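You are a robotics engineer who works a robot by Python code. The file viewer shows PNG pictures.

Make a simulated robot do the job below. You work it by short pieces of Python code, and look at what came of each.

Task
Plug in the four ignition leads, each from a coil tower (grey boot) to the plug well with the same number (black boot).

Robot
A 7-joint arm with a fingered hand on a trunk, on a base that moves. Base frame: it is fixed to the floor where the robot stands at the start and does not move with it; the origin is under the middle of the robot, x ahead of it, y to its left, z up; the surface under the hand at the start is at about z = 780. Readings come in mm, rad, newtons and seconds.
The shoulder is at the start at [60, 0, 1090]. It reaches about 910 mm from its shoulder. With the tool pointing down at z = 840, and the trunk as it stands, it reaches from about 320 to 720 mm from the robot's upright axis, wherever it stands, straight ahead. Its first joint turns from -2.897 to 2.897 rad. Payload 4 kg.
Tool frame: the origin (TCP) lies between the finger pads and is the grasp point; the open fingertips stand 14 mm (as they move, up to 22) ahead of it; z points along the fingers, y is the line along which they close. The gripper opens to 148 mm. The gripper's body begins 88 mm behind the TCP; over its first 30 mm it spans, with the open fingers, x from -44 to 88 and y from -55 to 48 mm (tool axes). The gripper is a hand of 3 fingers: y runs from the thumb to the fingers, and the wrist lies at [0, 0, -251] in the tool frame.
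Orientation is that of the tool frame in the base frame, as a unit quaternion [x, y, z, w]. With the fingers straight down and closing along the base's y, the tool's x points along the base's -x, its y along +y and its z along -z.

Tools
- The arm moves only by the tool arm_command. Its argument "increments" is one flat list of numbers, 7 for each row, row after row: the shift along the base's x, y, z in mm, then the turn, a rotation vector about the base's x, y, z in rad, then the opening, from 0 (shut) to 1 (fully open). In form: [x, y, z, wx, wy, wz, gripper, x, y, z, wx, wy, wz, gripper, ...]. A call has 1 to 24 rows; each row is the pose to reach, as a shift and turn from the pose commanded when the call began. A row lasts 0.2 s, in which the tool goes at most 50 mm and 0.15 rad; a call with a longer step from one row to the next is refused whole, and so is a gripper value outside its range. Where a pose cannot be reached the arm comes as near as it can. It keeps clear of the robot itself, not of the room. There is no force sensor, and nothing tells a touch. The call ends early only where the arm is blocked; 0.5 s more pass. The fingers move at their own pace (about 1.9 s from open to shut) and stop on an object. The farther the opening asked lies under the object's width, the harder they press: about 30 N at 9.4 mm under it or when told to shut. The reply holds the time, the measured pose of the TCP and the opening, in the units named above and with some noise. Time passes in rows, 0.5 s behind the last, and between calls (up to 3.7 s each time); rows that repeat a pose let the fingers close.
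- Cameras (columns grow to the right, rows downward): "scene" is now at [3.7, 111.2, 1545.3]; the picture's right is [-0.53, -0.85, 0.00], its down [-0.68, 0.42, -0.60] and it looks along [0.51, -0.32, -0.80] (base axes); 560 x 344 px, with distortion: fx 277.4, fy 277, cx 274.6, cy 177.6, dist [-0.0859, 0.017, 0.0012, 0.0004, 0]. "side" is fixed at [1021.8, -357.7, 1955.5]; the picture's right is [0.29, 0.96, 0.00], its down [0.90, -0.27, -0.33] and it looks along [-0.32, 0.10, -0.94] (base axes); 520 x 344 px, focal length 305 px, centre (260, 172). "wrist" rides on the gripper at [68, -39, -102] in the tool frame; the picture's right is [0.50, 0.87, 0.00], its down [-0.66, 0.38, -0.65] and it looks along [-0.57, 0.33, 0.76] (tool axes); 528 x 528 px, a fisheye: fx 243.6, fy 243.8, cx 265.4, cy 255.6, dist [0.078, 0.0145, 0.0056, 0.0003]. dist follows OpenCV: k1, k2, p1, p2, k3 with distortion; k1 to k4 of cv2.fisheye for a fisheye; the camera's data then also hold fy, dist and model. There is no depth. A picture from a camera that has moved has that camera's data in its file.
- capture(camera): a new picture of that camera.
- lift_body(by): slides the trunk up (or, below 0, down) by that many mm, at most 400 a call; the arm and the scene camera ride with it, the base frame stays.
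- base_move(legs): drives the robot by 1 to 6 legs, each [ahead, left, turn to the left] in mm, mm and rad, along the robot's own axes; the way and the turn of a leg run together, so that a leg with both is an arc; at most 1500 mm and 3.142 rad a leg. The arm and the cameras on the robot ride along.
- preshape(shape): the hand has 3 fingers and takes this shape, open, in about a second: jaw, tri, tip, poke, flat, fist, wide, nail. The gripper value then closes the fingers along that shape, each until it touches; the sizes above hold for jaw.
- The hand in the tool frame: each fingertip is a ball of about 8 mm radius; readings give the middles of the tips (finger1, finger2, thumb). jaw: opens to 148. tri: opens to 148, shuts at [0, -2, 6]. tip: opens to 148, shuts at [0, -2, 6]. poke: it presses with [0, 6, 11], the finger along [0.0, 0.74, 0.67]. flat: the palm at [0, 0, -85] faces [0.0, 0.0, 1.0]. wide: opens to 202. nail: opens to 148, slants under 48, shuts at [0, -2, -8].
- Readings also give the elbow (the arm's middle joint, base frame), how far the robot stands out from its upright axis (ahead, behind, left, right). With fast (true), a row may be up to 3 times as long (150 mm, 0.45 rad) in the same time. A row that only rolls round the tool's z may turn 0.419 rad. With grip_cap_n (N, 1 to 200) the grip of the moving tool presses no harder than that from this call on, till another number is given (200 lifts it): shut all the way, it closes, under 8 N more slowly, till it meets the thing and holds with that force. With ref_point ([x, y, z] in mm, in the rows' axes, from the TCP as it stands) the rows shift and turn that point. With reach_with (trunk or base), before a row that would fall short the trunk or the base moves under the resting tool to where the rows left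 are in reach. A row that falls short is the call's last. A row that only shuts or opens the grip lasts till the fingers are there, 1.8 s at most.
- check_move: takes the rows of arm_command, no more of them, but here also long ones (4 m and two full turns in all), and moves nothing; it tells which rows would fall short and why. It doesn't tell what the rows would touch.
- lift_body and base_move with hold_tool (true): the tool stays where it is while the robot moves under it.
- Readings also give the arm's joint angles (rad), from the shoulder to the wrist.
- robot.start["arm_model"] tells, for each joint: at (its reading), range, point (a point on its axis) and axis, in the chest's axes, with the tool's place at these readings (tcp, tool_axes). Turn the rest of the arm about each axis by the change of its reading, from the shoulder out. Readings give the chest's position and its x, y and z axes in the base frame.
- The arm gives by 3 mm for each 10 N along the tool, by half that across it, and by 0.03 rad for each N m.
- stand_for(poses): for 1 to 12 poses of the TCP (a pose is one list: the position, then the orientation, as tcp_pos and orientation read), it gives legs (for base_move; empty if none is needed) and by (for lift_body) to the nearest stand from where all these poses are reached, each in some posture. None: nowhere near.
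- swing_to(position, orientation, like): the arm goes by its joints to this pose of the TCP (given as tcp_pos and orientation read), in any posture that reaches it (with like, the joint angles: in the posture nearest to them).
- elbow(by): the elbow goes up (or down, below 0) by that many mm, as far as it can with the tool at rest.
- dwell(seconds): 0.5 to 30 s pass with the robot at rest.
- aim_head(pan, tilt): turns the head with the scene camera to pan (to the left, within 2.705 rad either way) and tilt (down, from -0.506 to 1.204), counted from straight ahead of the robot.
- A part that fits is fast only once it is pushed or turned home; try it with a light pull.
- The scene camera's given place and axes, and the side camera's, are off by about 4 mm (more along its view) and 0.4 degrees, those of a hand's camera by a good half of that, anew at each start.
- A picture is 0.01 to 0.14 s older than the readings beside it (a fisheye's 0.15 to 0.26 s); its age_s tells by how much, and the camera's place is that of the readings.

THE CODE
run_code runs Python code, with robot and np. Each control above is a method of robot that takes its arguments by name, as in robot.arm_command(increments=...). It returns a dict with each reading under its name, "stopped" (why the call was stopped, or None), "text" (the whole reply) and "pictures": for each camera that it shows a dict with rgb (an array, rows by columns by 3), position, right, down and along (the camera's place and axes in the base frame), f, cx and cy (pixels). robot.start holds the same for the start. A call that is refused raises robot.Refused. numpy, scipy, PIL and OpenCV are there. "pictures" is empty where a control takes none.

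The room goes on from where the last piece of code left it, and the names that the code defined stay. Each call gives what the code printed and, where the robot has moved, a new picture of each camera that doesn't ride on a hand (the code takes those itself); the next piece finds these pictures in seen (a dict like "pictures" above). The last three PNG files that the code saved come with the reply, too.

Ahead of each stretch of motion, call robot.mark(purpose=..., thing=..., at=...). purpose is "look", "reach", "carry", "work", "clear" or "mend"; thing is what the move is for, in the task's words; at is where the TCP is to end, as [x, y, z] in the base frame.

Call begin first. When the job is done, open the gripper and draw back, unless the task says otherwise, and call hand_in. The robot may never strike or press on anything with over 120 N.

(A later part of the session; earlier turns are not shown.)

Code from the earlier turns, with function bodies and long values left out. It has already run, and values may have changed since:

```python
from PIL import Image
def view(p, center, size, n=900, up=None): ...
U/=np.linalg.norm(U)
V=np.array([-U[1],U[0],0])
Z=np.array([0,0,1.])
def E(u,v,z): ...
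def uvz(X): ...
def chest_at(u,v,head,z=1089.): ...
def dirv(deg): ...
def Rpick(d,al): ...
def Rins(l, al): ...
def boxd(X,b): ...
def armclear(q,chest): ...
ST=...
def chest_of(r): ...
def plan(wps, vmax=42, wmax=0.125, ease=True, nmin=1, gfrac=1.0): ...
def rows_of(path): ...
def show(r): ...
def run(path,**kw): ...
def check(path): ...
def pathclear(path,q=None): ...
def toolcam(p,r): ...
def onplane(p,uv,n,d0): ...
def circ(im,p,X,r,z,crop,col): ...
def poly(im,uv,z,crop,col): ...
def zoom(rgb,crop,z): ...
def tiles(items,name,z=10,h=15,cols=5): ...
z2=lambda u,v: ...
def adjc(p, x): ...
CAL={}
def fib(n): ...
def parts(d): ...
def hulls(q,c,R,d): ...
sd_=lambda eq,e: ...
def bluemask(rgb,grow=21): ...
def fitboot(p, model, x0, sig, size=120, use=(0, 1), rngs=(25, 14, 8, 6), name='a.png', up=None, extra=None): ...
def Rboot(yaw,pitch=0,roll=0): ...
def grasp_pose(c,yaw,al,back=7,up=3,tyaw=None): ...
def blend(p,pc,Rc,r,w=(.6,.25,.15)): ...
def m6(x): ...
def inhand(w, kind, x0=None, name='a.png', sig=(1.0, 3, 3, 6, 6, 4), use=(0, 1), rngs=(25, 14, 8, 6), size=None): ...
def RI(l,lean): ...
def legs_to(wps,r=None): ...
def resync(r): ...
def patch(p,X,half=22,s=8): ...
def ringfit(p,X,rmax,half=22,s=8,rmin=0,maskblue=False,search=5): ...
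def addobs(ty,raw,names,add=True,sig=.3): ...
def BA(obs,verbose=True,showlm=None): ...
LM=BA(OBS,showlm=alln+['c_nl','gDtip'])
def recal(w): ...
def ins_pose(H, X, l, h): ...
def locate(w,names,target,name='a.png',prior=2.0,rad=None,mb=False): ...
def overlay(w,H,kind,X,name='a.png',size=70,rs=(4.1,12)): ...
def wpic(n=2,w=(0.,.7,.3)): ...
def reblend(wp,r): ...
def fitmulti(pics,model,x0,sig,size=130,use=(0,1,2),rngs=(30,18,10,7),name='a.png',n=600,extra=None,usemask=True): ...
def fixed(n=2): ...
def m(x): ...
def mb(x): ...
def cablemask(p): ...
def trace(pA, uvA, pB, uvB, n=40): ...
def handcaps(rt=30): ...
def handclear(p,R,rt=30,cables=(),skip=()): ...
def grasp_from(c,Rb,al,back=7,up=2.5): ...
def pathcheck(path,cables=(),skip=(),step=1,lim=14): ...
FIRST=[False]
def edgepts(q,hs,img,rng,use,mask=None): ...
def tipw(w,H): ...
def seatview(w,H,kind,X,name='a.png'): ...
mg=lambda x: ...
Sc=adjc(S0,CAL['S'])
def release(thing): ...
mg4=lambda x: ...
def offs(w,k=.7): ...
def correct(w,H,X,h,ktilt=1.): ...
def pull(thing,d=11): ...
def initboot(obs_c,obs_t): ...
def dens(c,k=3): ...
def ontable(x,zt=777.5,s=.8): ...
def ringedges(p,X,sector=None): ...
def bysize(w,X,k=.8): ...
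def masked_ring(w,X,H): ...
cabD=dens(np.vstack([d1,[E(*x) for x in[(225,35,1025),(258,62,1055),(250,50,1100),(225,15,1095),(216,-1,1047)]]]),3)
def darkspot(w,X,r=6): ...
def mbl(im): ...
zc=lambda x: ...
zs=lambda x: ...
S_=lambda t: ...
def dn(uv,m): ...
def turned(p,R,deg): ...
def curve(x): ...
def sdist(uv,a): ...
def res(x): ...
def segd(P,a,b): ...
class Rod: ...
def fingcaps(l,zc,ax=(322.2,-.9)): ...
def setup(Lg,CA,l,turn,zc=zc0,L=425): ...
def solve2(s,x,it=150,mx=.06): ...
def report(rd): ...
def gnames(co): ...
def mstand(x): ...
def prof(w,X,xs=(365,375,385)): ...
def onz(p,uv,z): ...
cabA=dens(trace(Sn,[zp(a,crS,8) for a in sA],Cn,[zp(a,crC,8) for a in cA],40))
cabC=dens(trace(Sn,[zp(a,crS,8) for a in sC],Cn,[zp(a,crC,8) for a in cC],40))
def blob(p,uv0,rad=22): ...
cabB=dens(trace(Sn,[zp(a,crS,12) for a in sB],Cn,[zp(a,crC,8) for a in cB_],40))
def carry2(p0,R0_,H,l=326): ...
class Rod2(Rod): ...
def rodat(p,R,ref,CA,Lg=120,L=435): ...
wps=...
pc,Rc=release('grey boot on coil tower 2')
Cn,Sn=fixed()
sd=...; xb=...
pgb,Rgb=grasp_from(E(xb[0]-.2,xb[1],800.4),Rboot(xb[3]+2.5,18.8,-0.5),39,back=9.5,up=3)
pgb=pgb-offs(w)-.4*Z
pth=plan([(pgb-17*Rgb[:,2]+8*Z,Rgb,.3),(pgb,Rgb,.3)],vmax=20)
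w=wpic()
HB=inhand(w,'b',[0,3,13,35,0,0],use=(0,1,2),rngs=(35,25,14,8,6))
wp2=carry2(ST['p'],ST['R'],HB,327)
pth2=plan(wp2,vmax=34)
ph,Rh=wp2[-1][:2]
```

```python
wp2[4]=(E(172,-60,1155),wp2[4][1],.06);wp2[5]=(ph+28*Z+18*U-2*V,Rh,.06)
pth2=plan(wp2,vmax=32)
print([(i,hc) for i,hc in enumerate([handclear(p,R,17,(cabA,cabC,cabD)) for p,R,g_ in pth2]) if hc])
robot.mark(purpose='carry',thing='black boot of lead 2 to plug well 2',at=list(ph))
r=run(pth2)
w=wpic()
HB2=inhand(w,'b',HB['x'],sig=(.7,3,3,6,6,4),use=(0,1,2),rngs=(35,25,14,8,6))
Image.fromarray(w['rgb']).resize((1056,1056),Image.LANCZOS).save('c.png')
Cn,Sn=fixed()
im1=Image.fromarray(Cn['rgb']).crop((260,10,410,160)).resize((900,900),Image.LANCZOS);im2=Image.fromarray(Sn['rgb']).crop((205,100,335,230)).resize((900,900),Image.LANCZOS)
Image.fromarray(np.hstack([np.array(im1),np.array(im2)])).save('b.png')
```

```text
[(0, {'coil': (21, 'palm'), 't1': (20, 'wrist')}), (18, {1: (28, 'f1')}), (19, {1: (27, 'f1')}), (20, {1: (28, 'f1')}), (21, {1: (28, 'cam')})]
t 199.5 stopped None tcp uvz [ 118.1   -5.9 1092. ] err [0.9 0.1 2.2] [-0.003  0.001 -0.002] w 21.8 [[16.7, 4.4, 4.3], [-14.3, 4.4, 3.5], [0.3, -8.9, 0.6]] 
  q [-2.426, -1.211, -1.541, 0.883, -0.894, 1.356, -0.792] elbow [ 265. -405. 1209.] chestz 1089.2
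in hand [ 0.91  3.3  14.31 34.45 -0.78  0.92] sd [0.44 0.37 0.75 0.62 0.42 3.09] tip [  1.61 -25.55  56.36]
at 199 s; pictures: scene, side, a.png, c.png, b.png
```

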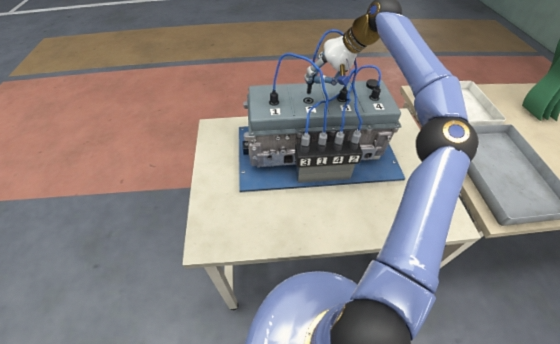

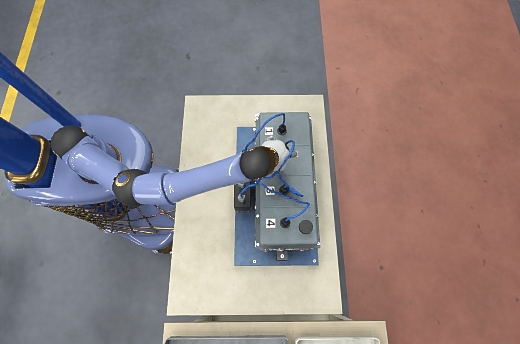

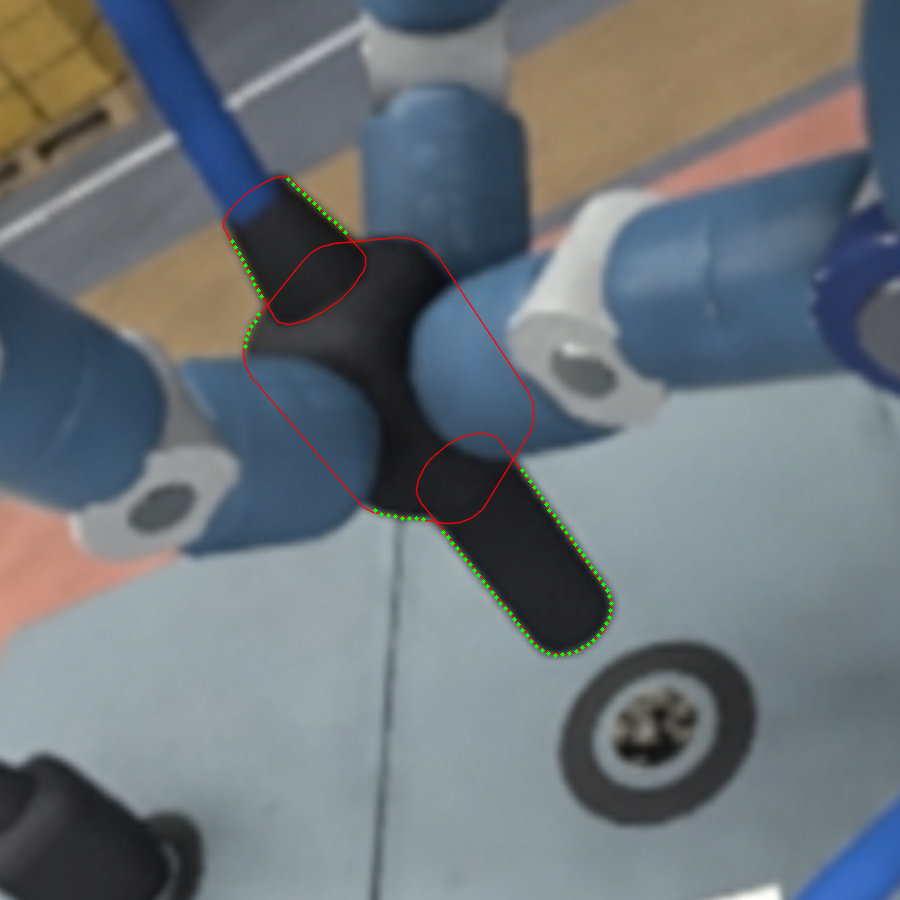

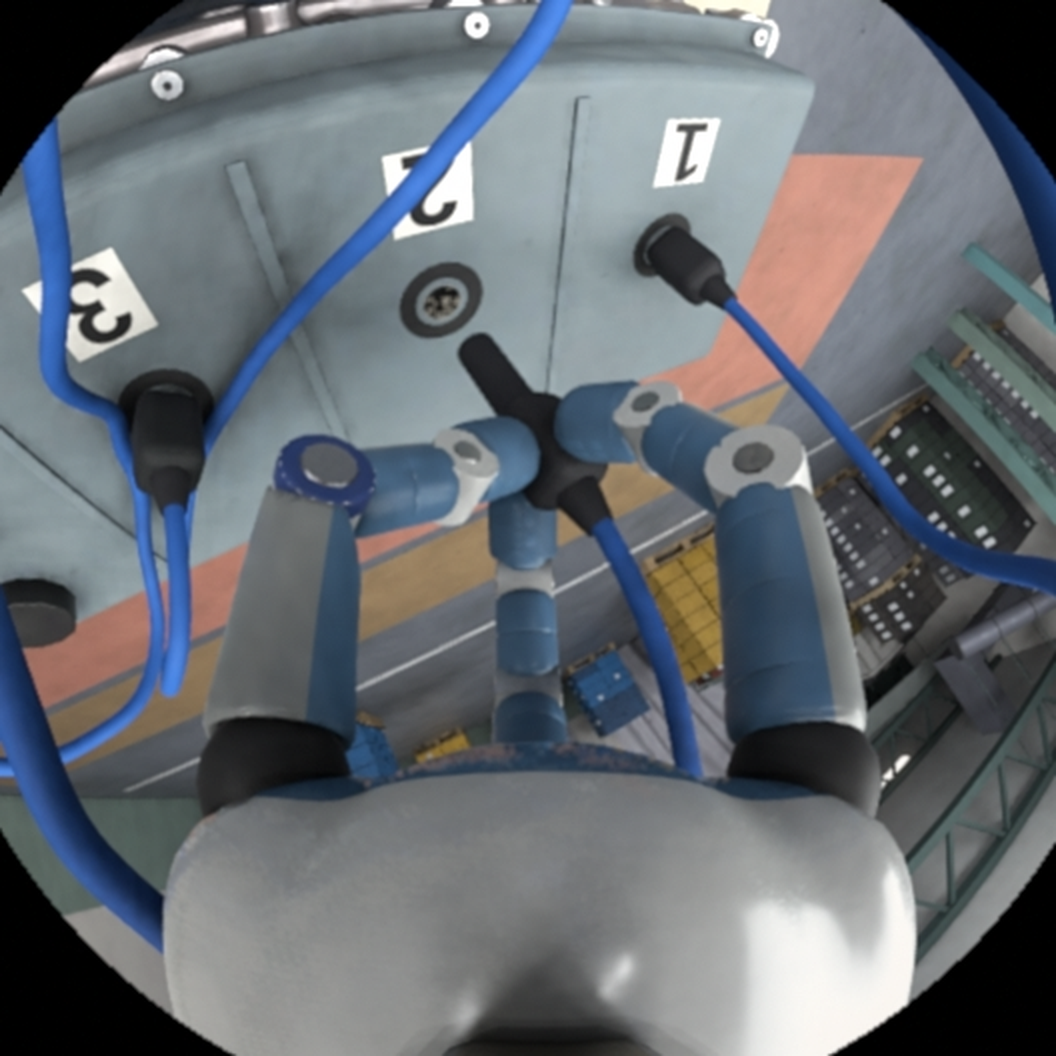

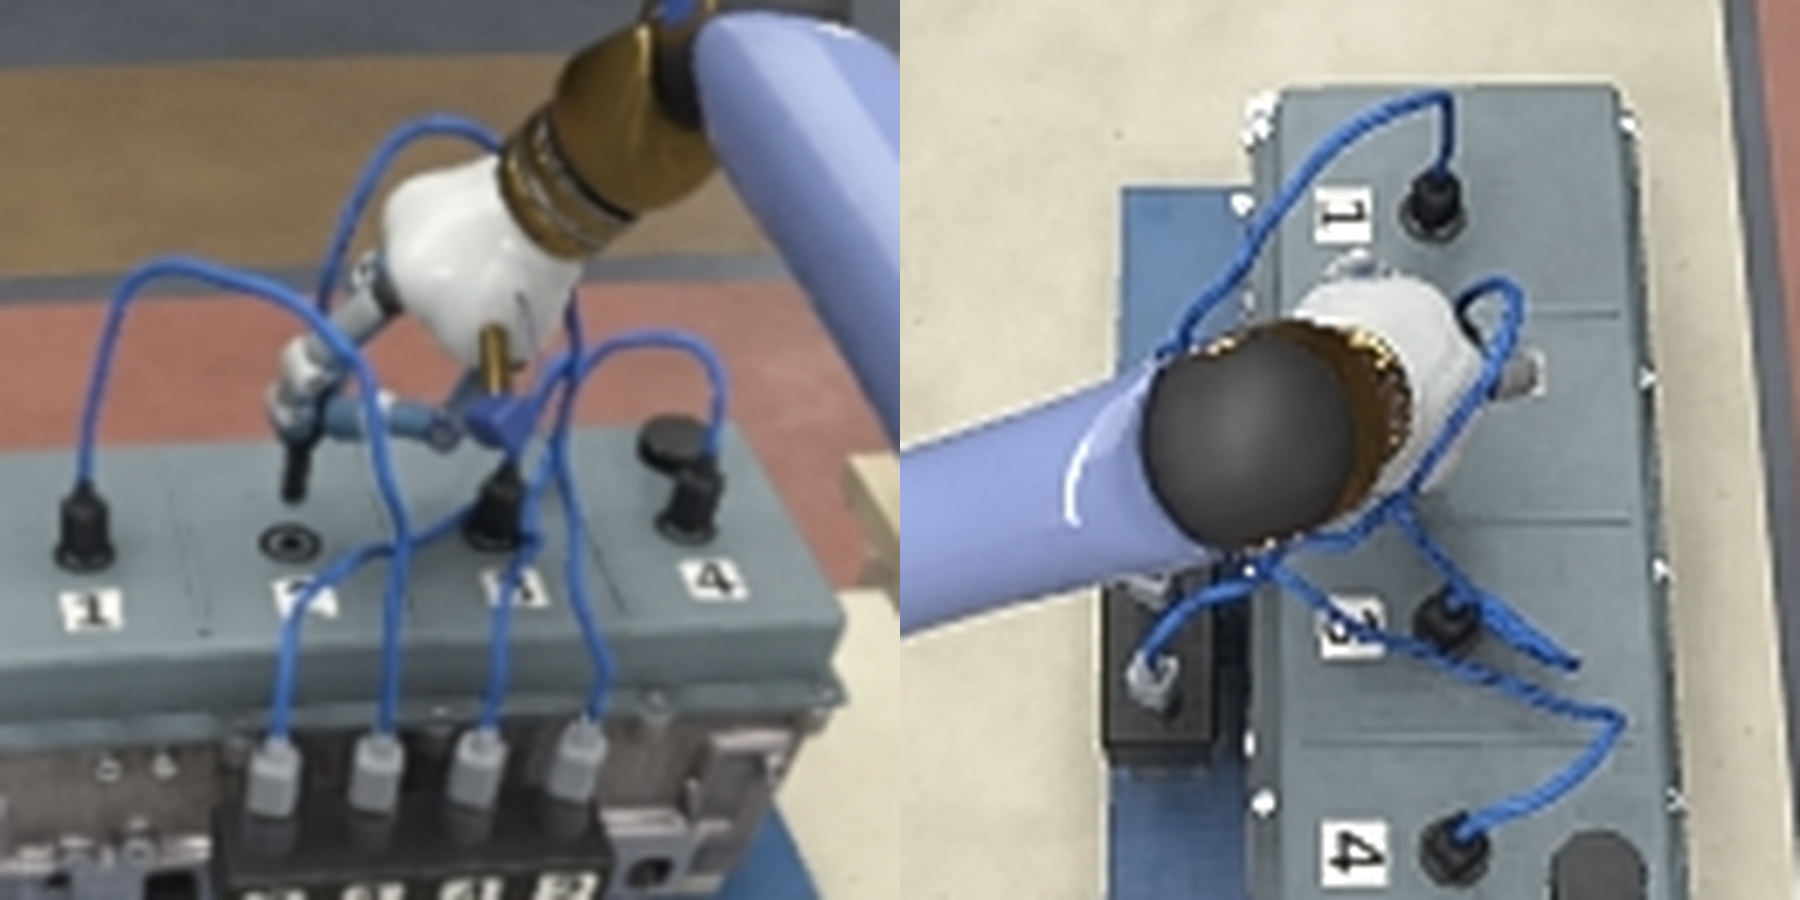

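```python
w=wpic(6)
X,obs=locate(w,['w2'],'w2',name='b.png')
X2=bysize(w,X);print(uvz(X).round(2),uvz(X2).round(2))
Cn,Sn=fixed(6)
ims=[(255*(view(p_,X2,42,620,up=up)['rgb']/255.)**.7).astype(np.uint8) for p_,up in((w,None),(Cn,None),(Sc,V))]
Image.fromarray(np.hstack(ims)).save('a.png')
ims=[(255*(view(Sc,LM[k],50,450,up=V)['rgb']/255.)).astype(np.uint8) for k in('w2','w4')]
try:
    S00=robot.start['pictures']['side'];S00=adjc(S00,CAL['S'])
    ims2=[view(S00,LM[k],50,450,up=V)['rgb'] for k in('w1','w2','w3','w4')]
    Image.fromarray(np.hstack(ims2)).save('c.png')
except Exception as e:print(e)
```

```text
w2 [0.13 0.25] 0.15; 
shift [0.16 0.19 0.09] [0.19 1.27 1.54] res [ 0. -0.]
ring [13.7  -0.04  0.07] 72 depth change -0.79
[ 108.73   -0.74 1002.43] [ 108.89   -1.13 1003.04]
at 199 s; pictures: b.png, a.png, c.png
```

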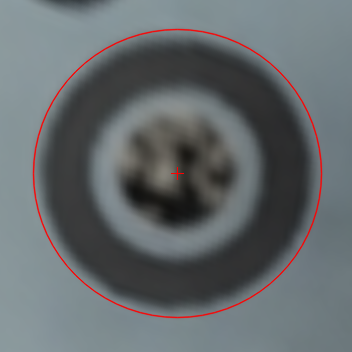

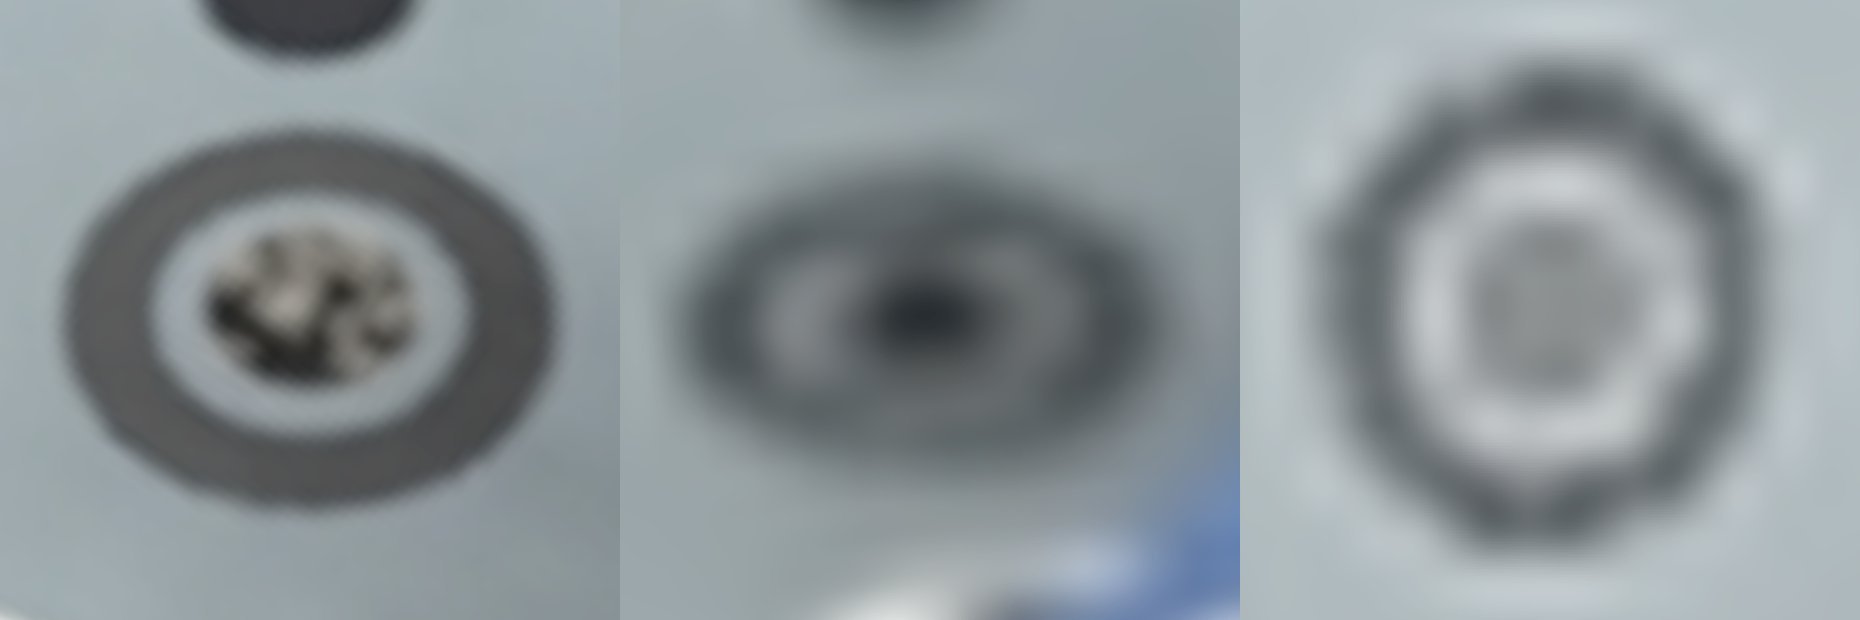

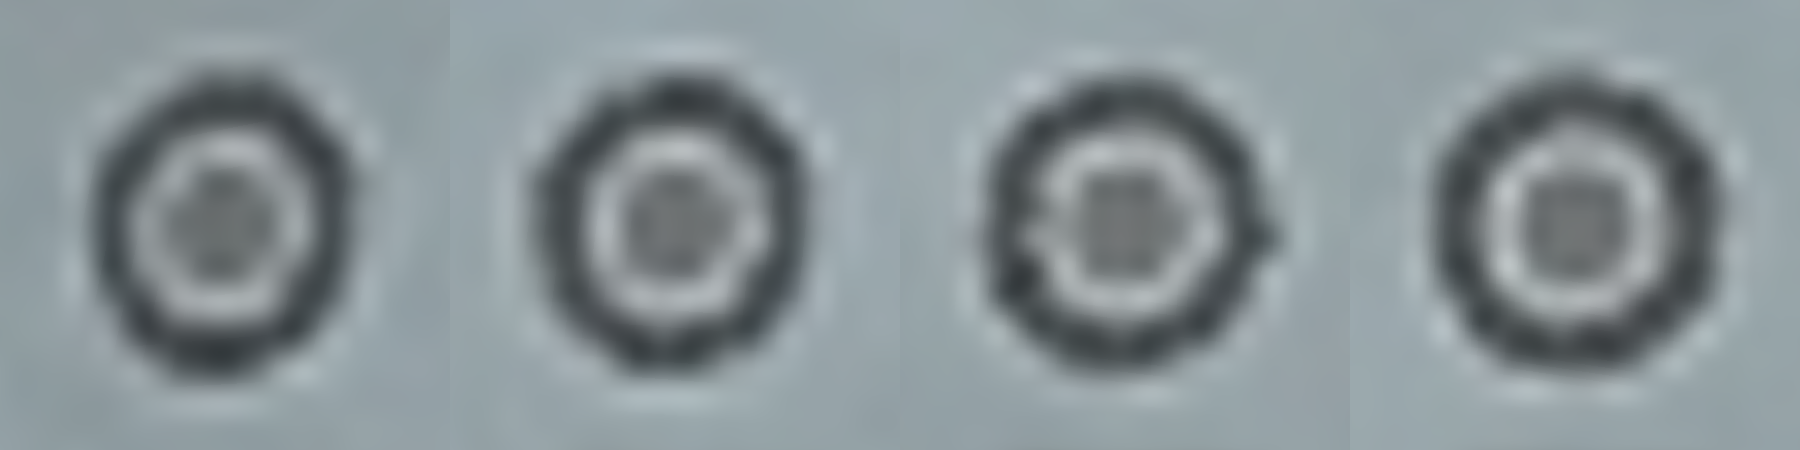

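```python
w=wpic(2)
HB2=inhand(w,'b',HB2['x'],sig=(.7,2,2,3,3,4),use=(0,1,2),rngs=(14,8,6),name='b.png')
Xw=(X+X2)/2
overlay(w,HB2,'b',Xw,rs=(7.2,13.6,17),size=90)
p1,R1=correct(w,HB2,Xw,3,.85)
robot.mark(purpose='carry',thing='black boot of lead 2 to plug well 2',at=list(p1))
p0_=ST['p'].copy()
r=run([(p0_+(p1-p0_)*k,R1,.06) for k in(.4,.8,.97,1.)])
w=wpic(3)
FIRST[0]=True
HB3=inhand(w,'b',HB2['x'],sig=(.5,1.5,1.5,3,3,3),use=(0,1,2),rngs=(14,8,6),name='b.png')
FIRST[0]=False
Xn=masked_ring(w,Xw,HB3);print(uvz(Xn).round(2))
overlay(w,HB3,'b',Xn,rs=(7.2,13.6,17),size=70)
Image.fromarray(w['rgb']).resize((1056,1056),Image.LANCZOS).save('c.png')
```

```text
in hand [ 0.96  3.25 14.26 34.39 -0.73  1.28] sd [0.42 0.36 0.71 0.6  0.41 3.02] tip [  1.61 -25.56  56.34]
hole-tip [  0.47  -1.02 -28.27] axis [-0.003  0.024 -1.   ]
t 200.9 stopped None tcp uvz [ 118.2   -4.8 1066.2] err [0.7 1.  1.5] [-0.001  0.005 -0.002] w 21.9 [[16.7, 4.4, 4.3], [-14.3, 4.4, 3.5], [0.3, -8.9, 0.6]] 
  q [-2.419, -1.244, -1.559, 0.911, -0.902, 1.332, -0.791] elbow [ 266. -403. 1197.] chestz 1089.2
in hand [ 0.97  3.35 14.21 34.25 -0.89  1.33] sd [0.35 0.31 0.61 0.54 0.37 2.54] tip [  1.76 -25.36  56.36]
[13.66  0.54  0.29] 53
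[ 109.35   -0.65 1002.74]
hole-tip [ 0.8  -0.51 -2.59] axis [-0.009  0.004 -1.   ]
at 202 s; pictures: scene, side, b.png, a.png, c.png
```

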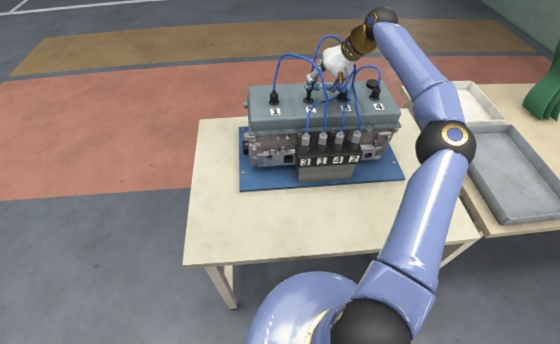

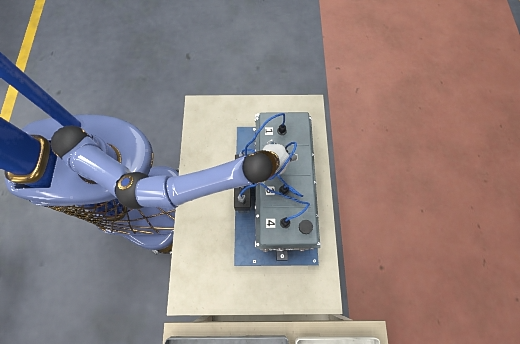

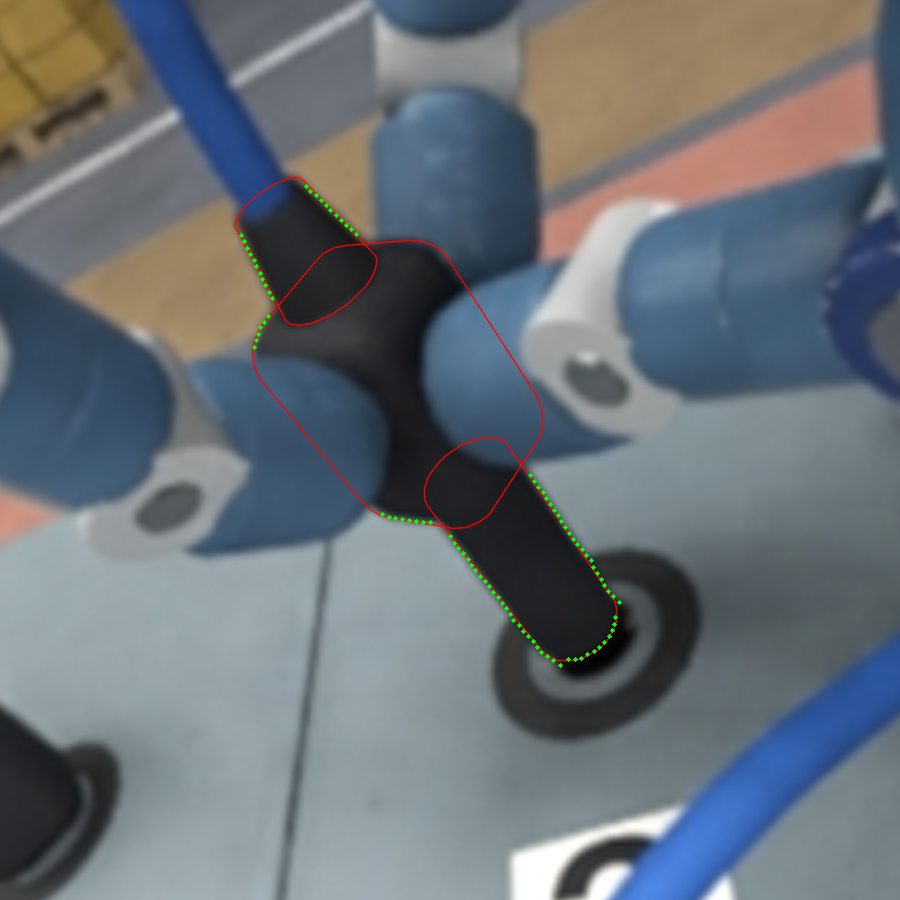

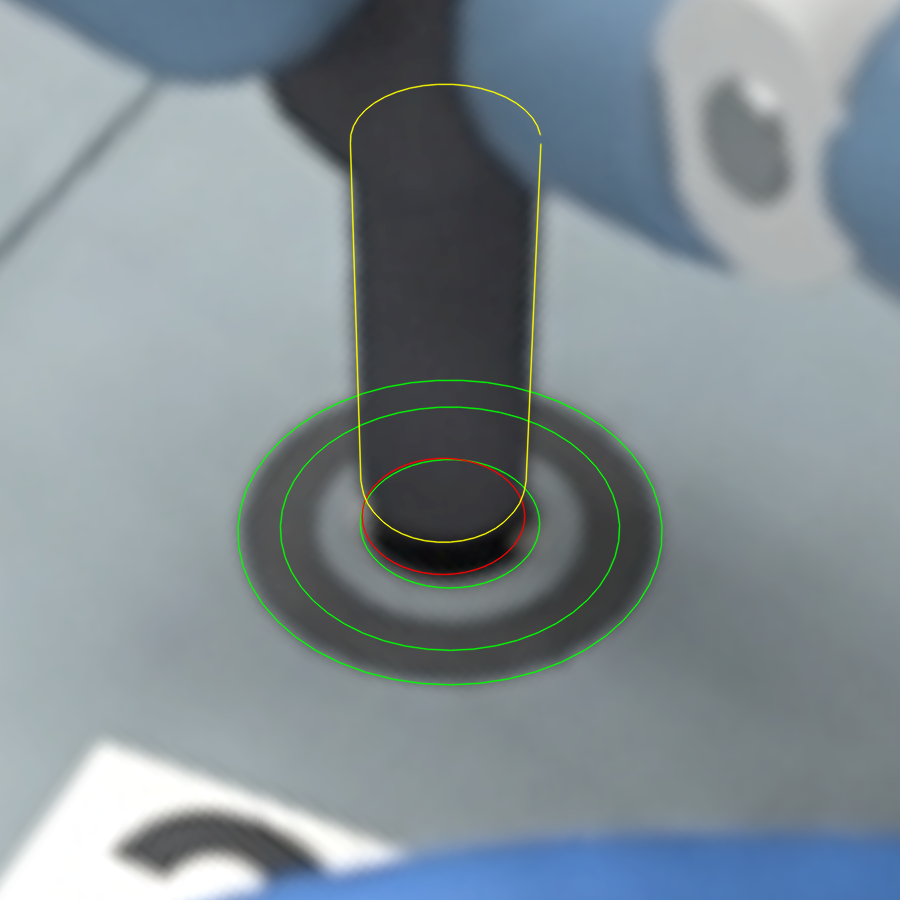

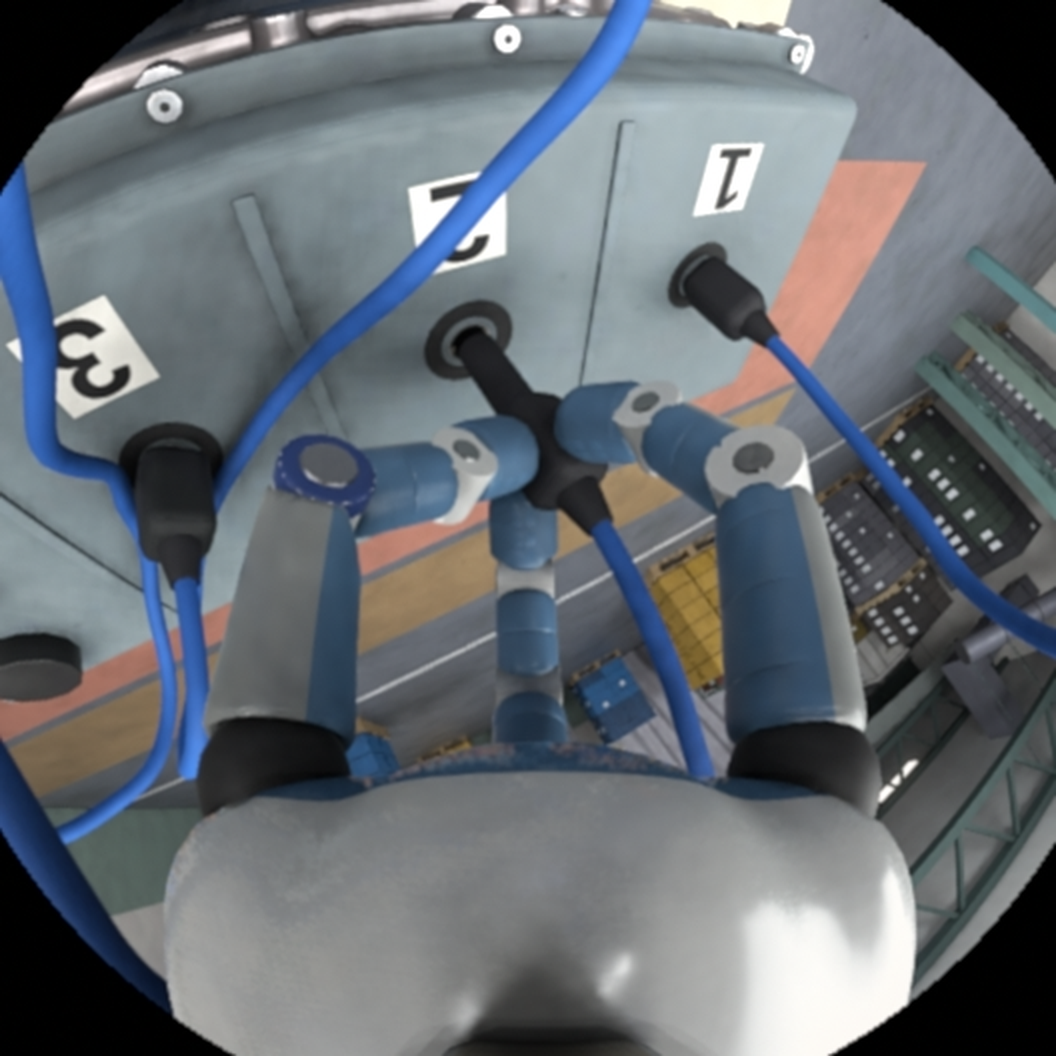

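```python
p2=ST['p']+0.75*U-0.55*V-1*Z
robot.mark(purpose='work',thing='black boot of lead 2 into plug well 2',at=list(p2-36*Z))
r=run([(p2-k*Z,ST['R'],.06) for k in(0,4,9)])
w=wpic(2)
HB4=inhand(w,'b',HB3['x'],sig=(.5,1.5,1.5,3,3,3),use=(0,2),rngs=(14,8,6),name='b.png')
ez_=r['tcp_pos'][2]-ST['p'][2];print('z err',ez_)
if ez_<3.3 and np.linalg.norm(HB4['c']-HB3['c'])<1:
    r=run([(p2-k*Z,ST['R'],.06) for k in(16,21,23)])
    w=wpic(3)
    HB4=inhand(w,'b',HB3['x'],sig=(.5,1.5,1.5,3,3,3),use=(0,2),rngs=(14,8,6),name='b.png')
Xn2=bysize(w,masked_ring(w,Xn,HB3));print(uvz(Xn2).round(2))
seatview(w,HB4,'b',Xn2)
Image.fromarray(w['rgb']).resize((1056,1056),Image.LANCZOS).save('c.png')
```

```text
t 203.2 stopped None tcp uvz [ 118.2   -4.6 1055.7] err [0.  1.8 1. ] [ 0.     0.003 -0.003] w 21.4 [[16.7, 4.4, 4.3], [-14.3, 4.4, 3.5], [-0.1, -8.2, 1.0]] 
  q [-2.405, -1.257, -1.564, 0.939, -0.908, 1.311, -0.789] elbow [ 274. -403. 1190.] chestz 1089.2
in hand [ 0.86  3.49 14.35 33.83 -0.65  1.42] sd [0.37 0.47 0.79 2.41 1.18 2.57] tip [  1.44 -24.91  56.71]
z err 1.0334324211348758
t 204.2 stopped None tcp uvz [ 119.1   -5.6 1043.9] err [0.9 0.8 3.2] [0.002 0.005 0.   ] w 21.8 [[15.7, 6.4, 4.7], [-14.3, 4.4, 3.5], [-0.3, -7.3, 1.0]] 
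  q [-2.393, -1.274, -1.569, 0.967, -0.915, 1.285, -0.787] elbow [ 278. -405. 1188.] chestz 1089.2
in hand [ 0.88  3.61 13.98 34.35 -0.64  1.53] sd [0.36 0.47 0.79 2.44 1.21 2.5 ] tip [  1.45 -25.17  56.08]
[13.56 -0.05 -1.05] 51
ring [13.58  0.01 -0.01] 52 depth change 0.56
[ 109.13   -1.31 1002.37]
front face - seat [ 0.28  0.16 15.54]
at 204 s; pictures: scene, side, b.png, a.png, c.png
```

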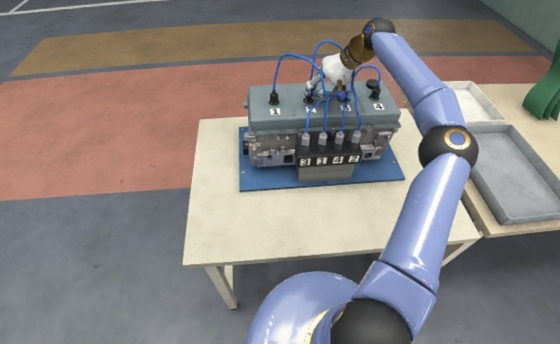

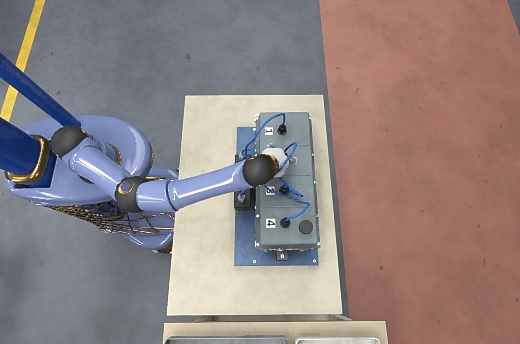

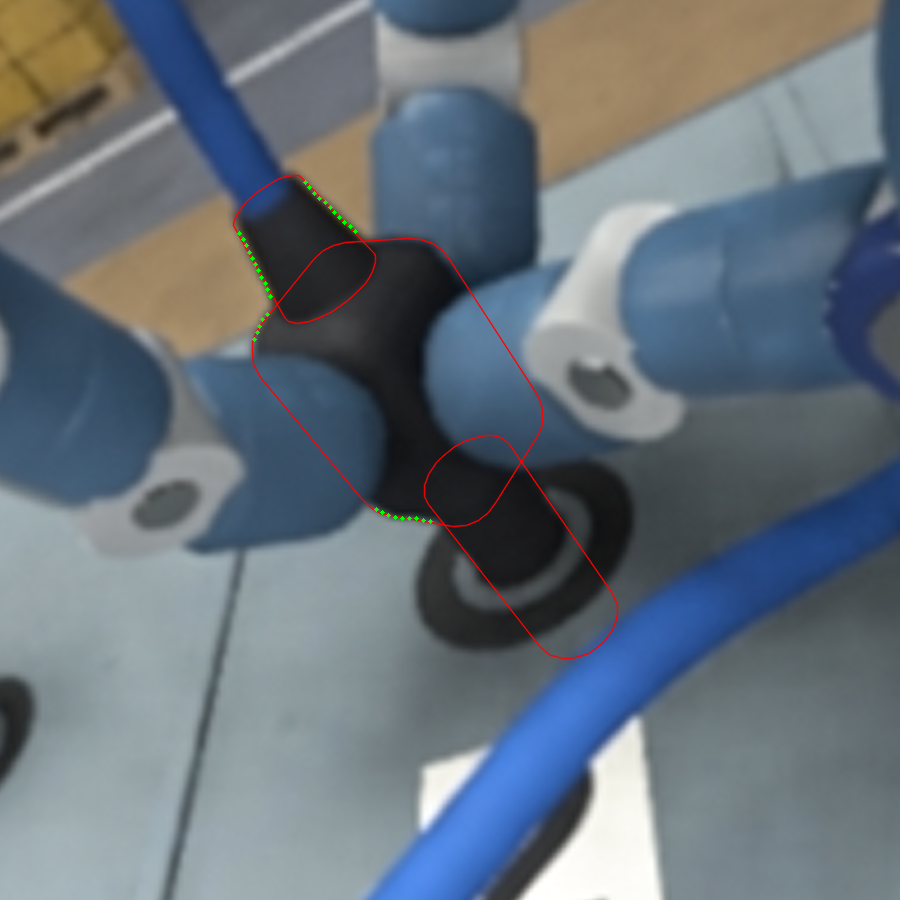

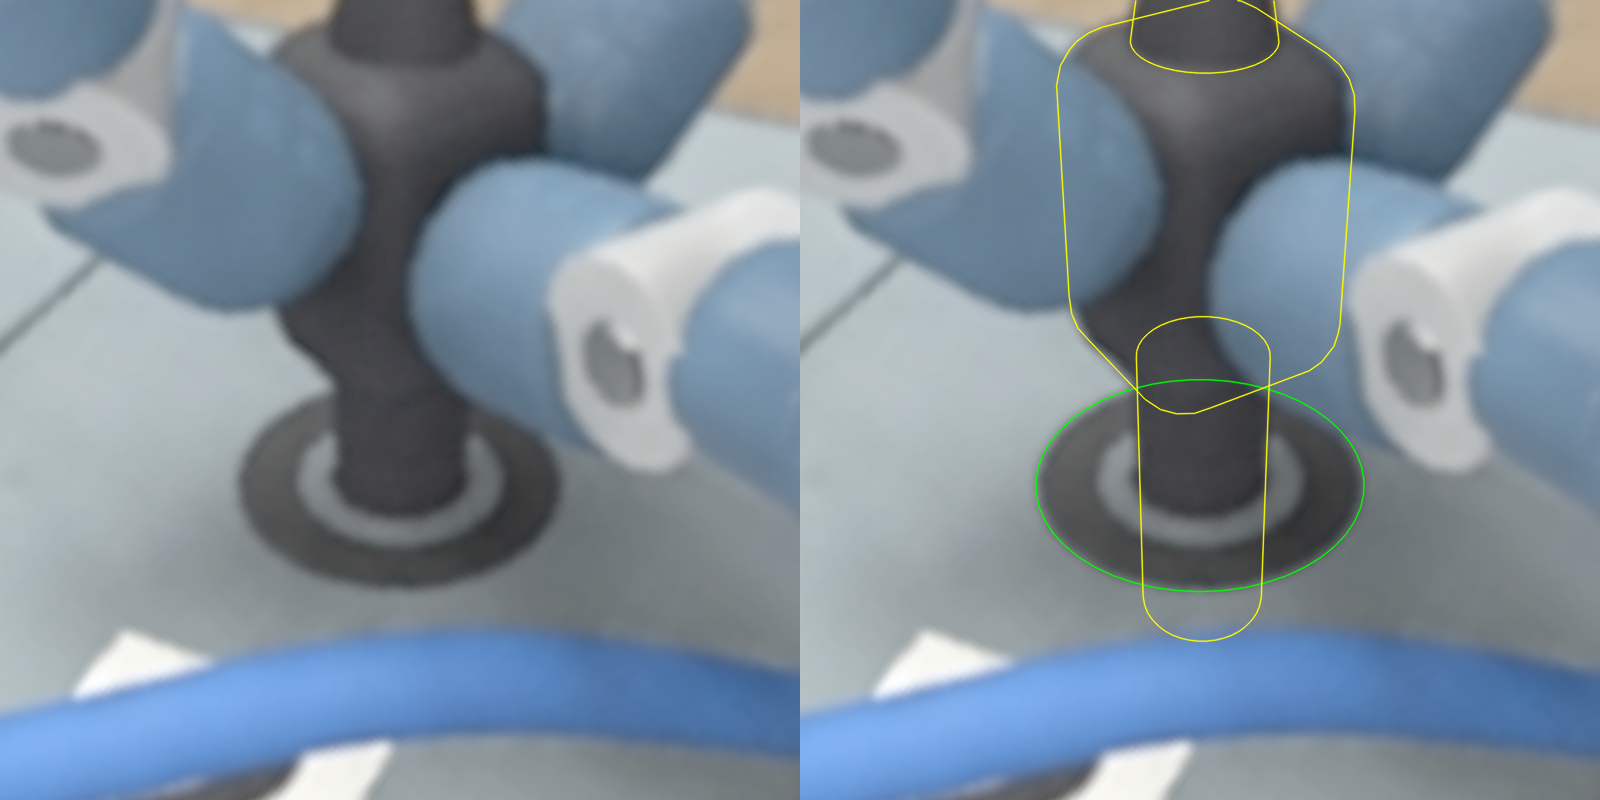

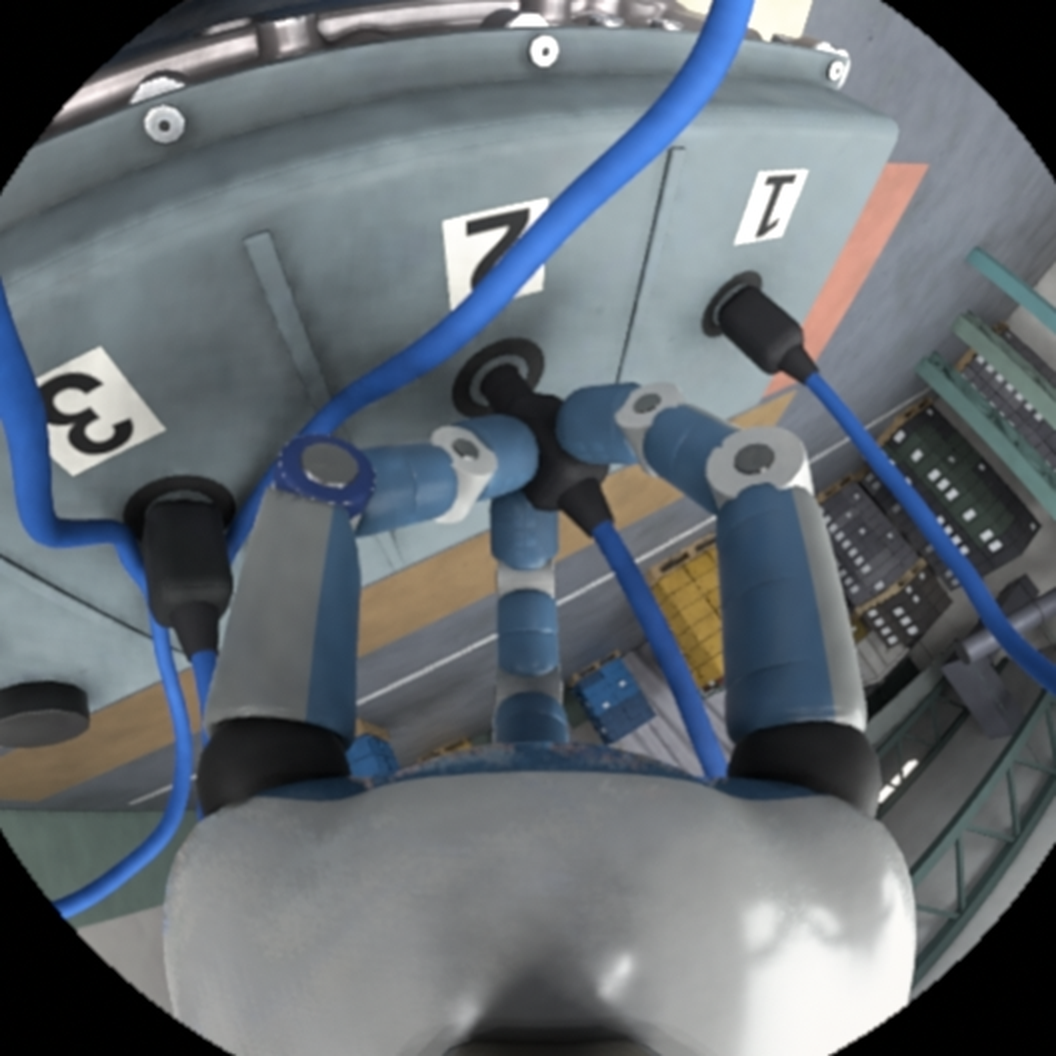

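```python
p4=ST['p'].copy()
robot.mark(purpose='work',thing='press black boot of lead 2 home in plug well 2',at=list(p4-14*Z))
r=run([(p4-k*Z,ST['R'],.06) for k in(6,12,17,20.5,23,24)])
w=wpic(3)
HB5=inhand(w,'b',HB4['x'],sig=(.7,2,2,2,2,4),use=(0,2),rngs=(25,14,8,6),name='b.png')
seatview(w,HB5,'b',Xn2);q=prof(w,Xn2)
Image.fromarray(w['rgb']).resize((1056,1056),Image.LANCZOS).save('c.png')
```

```text
t 205.7 stopped None tcp uvz [ 119.4   -6.2 1027.4] err [ 1.2  0.1 10.7] [ 0.011  0.004 -0.006] w 22.6 [[15.7, 7.3, 4.2], [-14.5, 4.7, 2.8], [-0.5, -6.7, -1.0]] 
  q [-2.372, -1.279, -1.616, 1.016, -0.888, 1.222, -0.796] elbow [ 284. -409. 1186.] chestz 1089.5
in hand [ 0.66  5.57 13.19 34.07 -0.95  1.91] sd [0.43 0.53 0.89 1.73 0.98 2.97] tip [  1.5  -22.99  55.43]
front face - seat [-0.09  0.55  0.73]
365 [(502, np.float64(-0.58)), (516, np.float64(0.96)), (533, np.float64(-1.89)), (553, np.float64(5.67)), (580, np.float64(0.49)), (604, np.float64(-0.37)), (611, np.float64(-0.4))]
375 [(501, np.float64(-0.43)), (522, np.float64(0.85)), (535, np.float64(-2.17)), (552, np.float64(5.7)), (580, np.float64(0.44)), (608, np.float64(-0.54)), (618, np.float64(-0.52))]
385 [(506, np.float64(-0.36)), (522, np.float64(0.83)), (536, np.float64(-2.13)), (551, np.float64(5.79)), (579, np.float64(0.46)), (609, np.float64(-0.49))]
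at 206 s; pictures: scene, side, b.png, a.png, c.png
```

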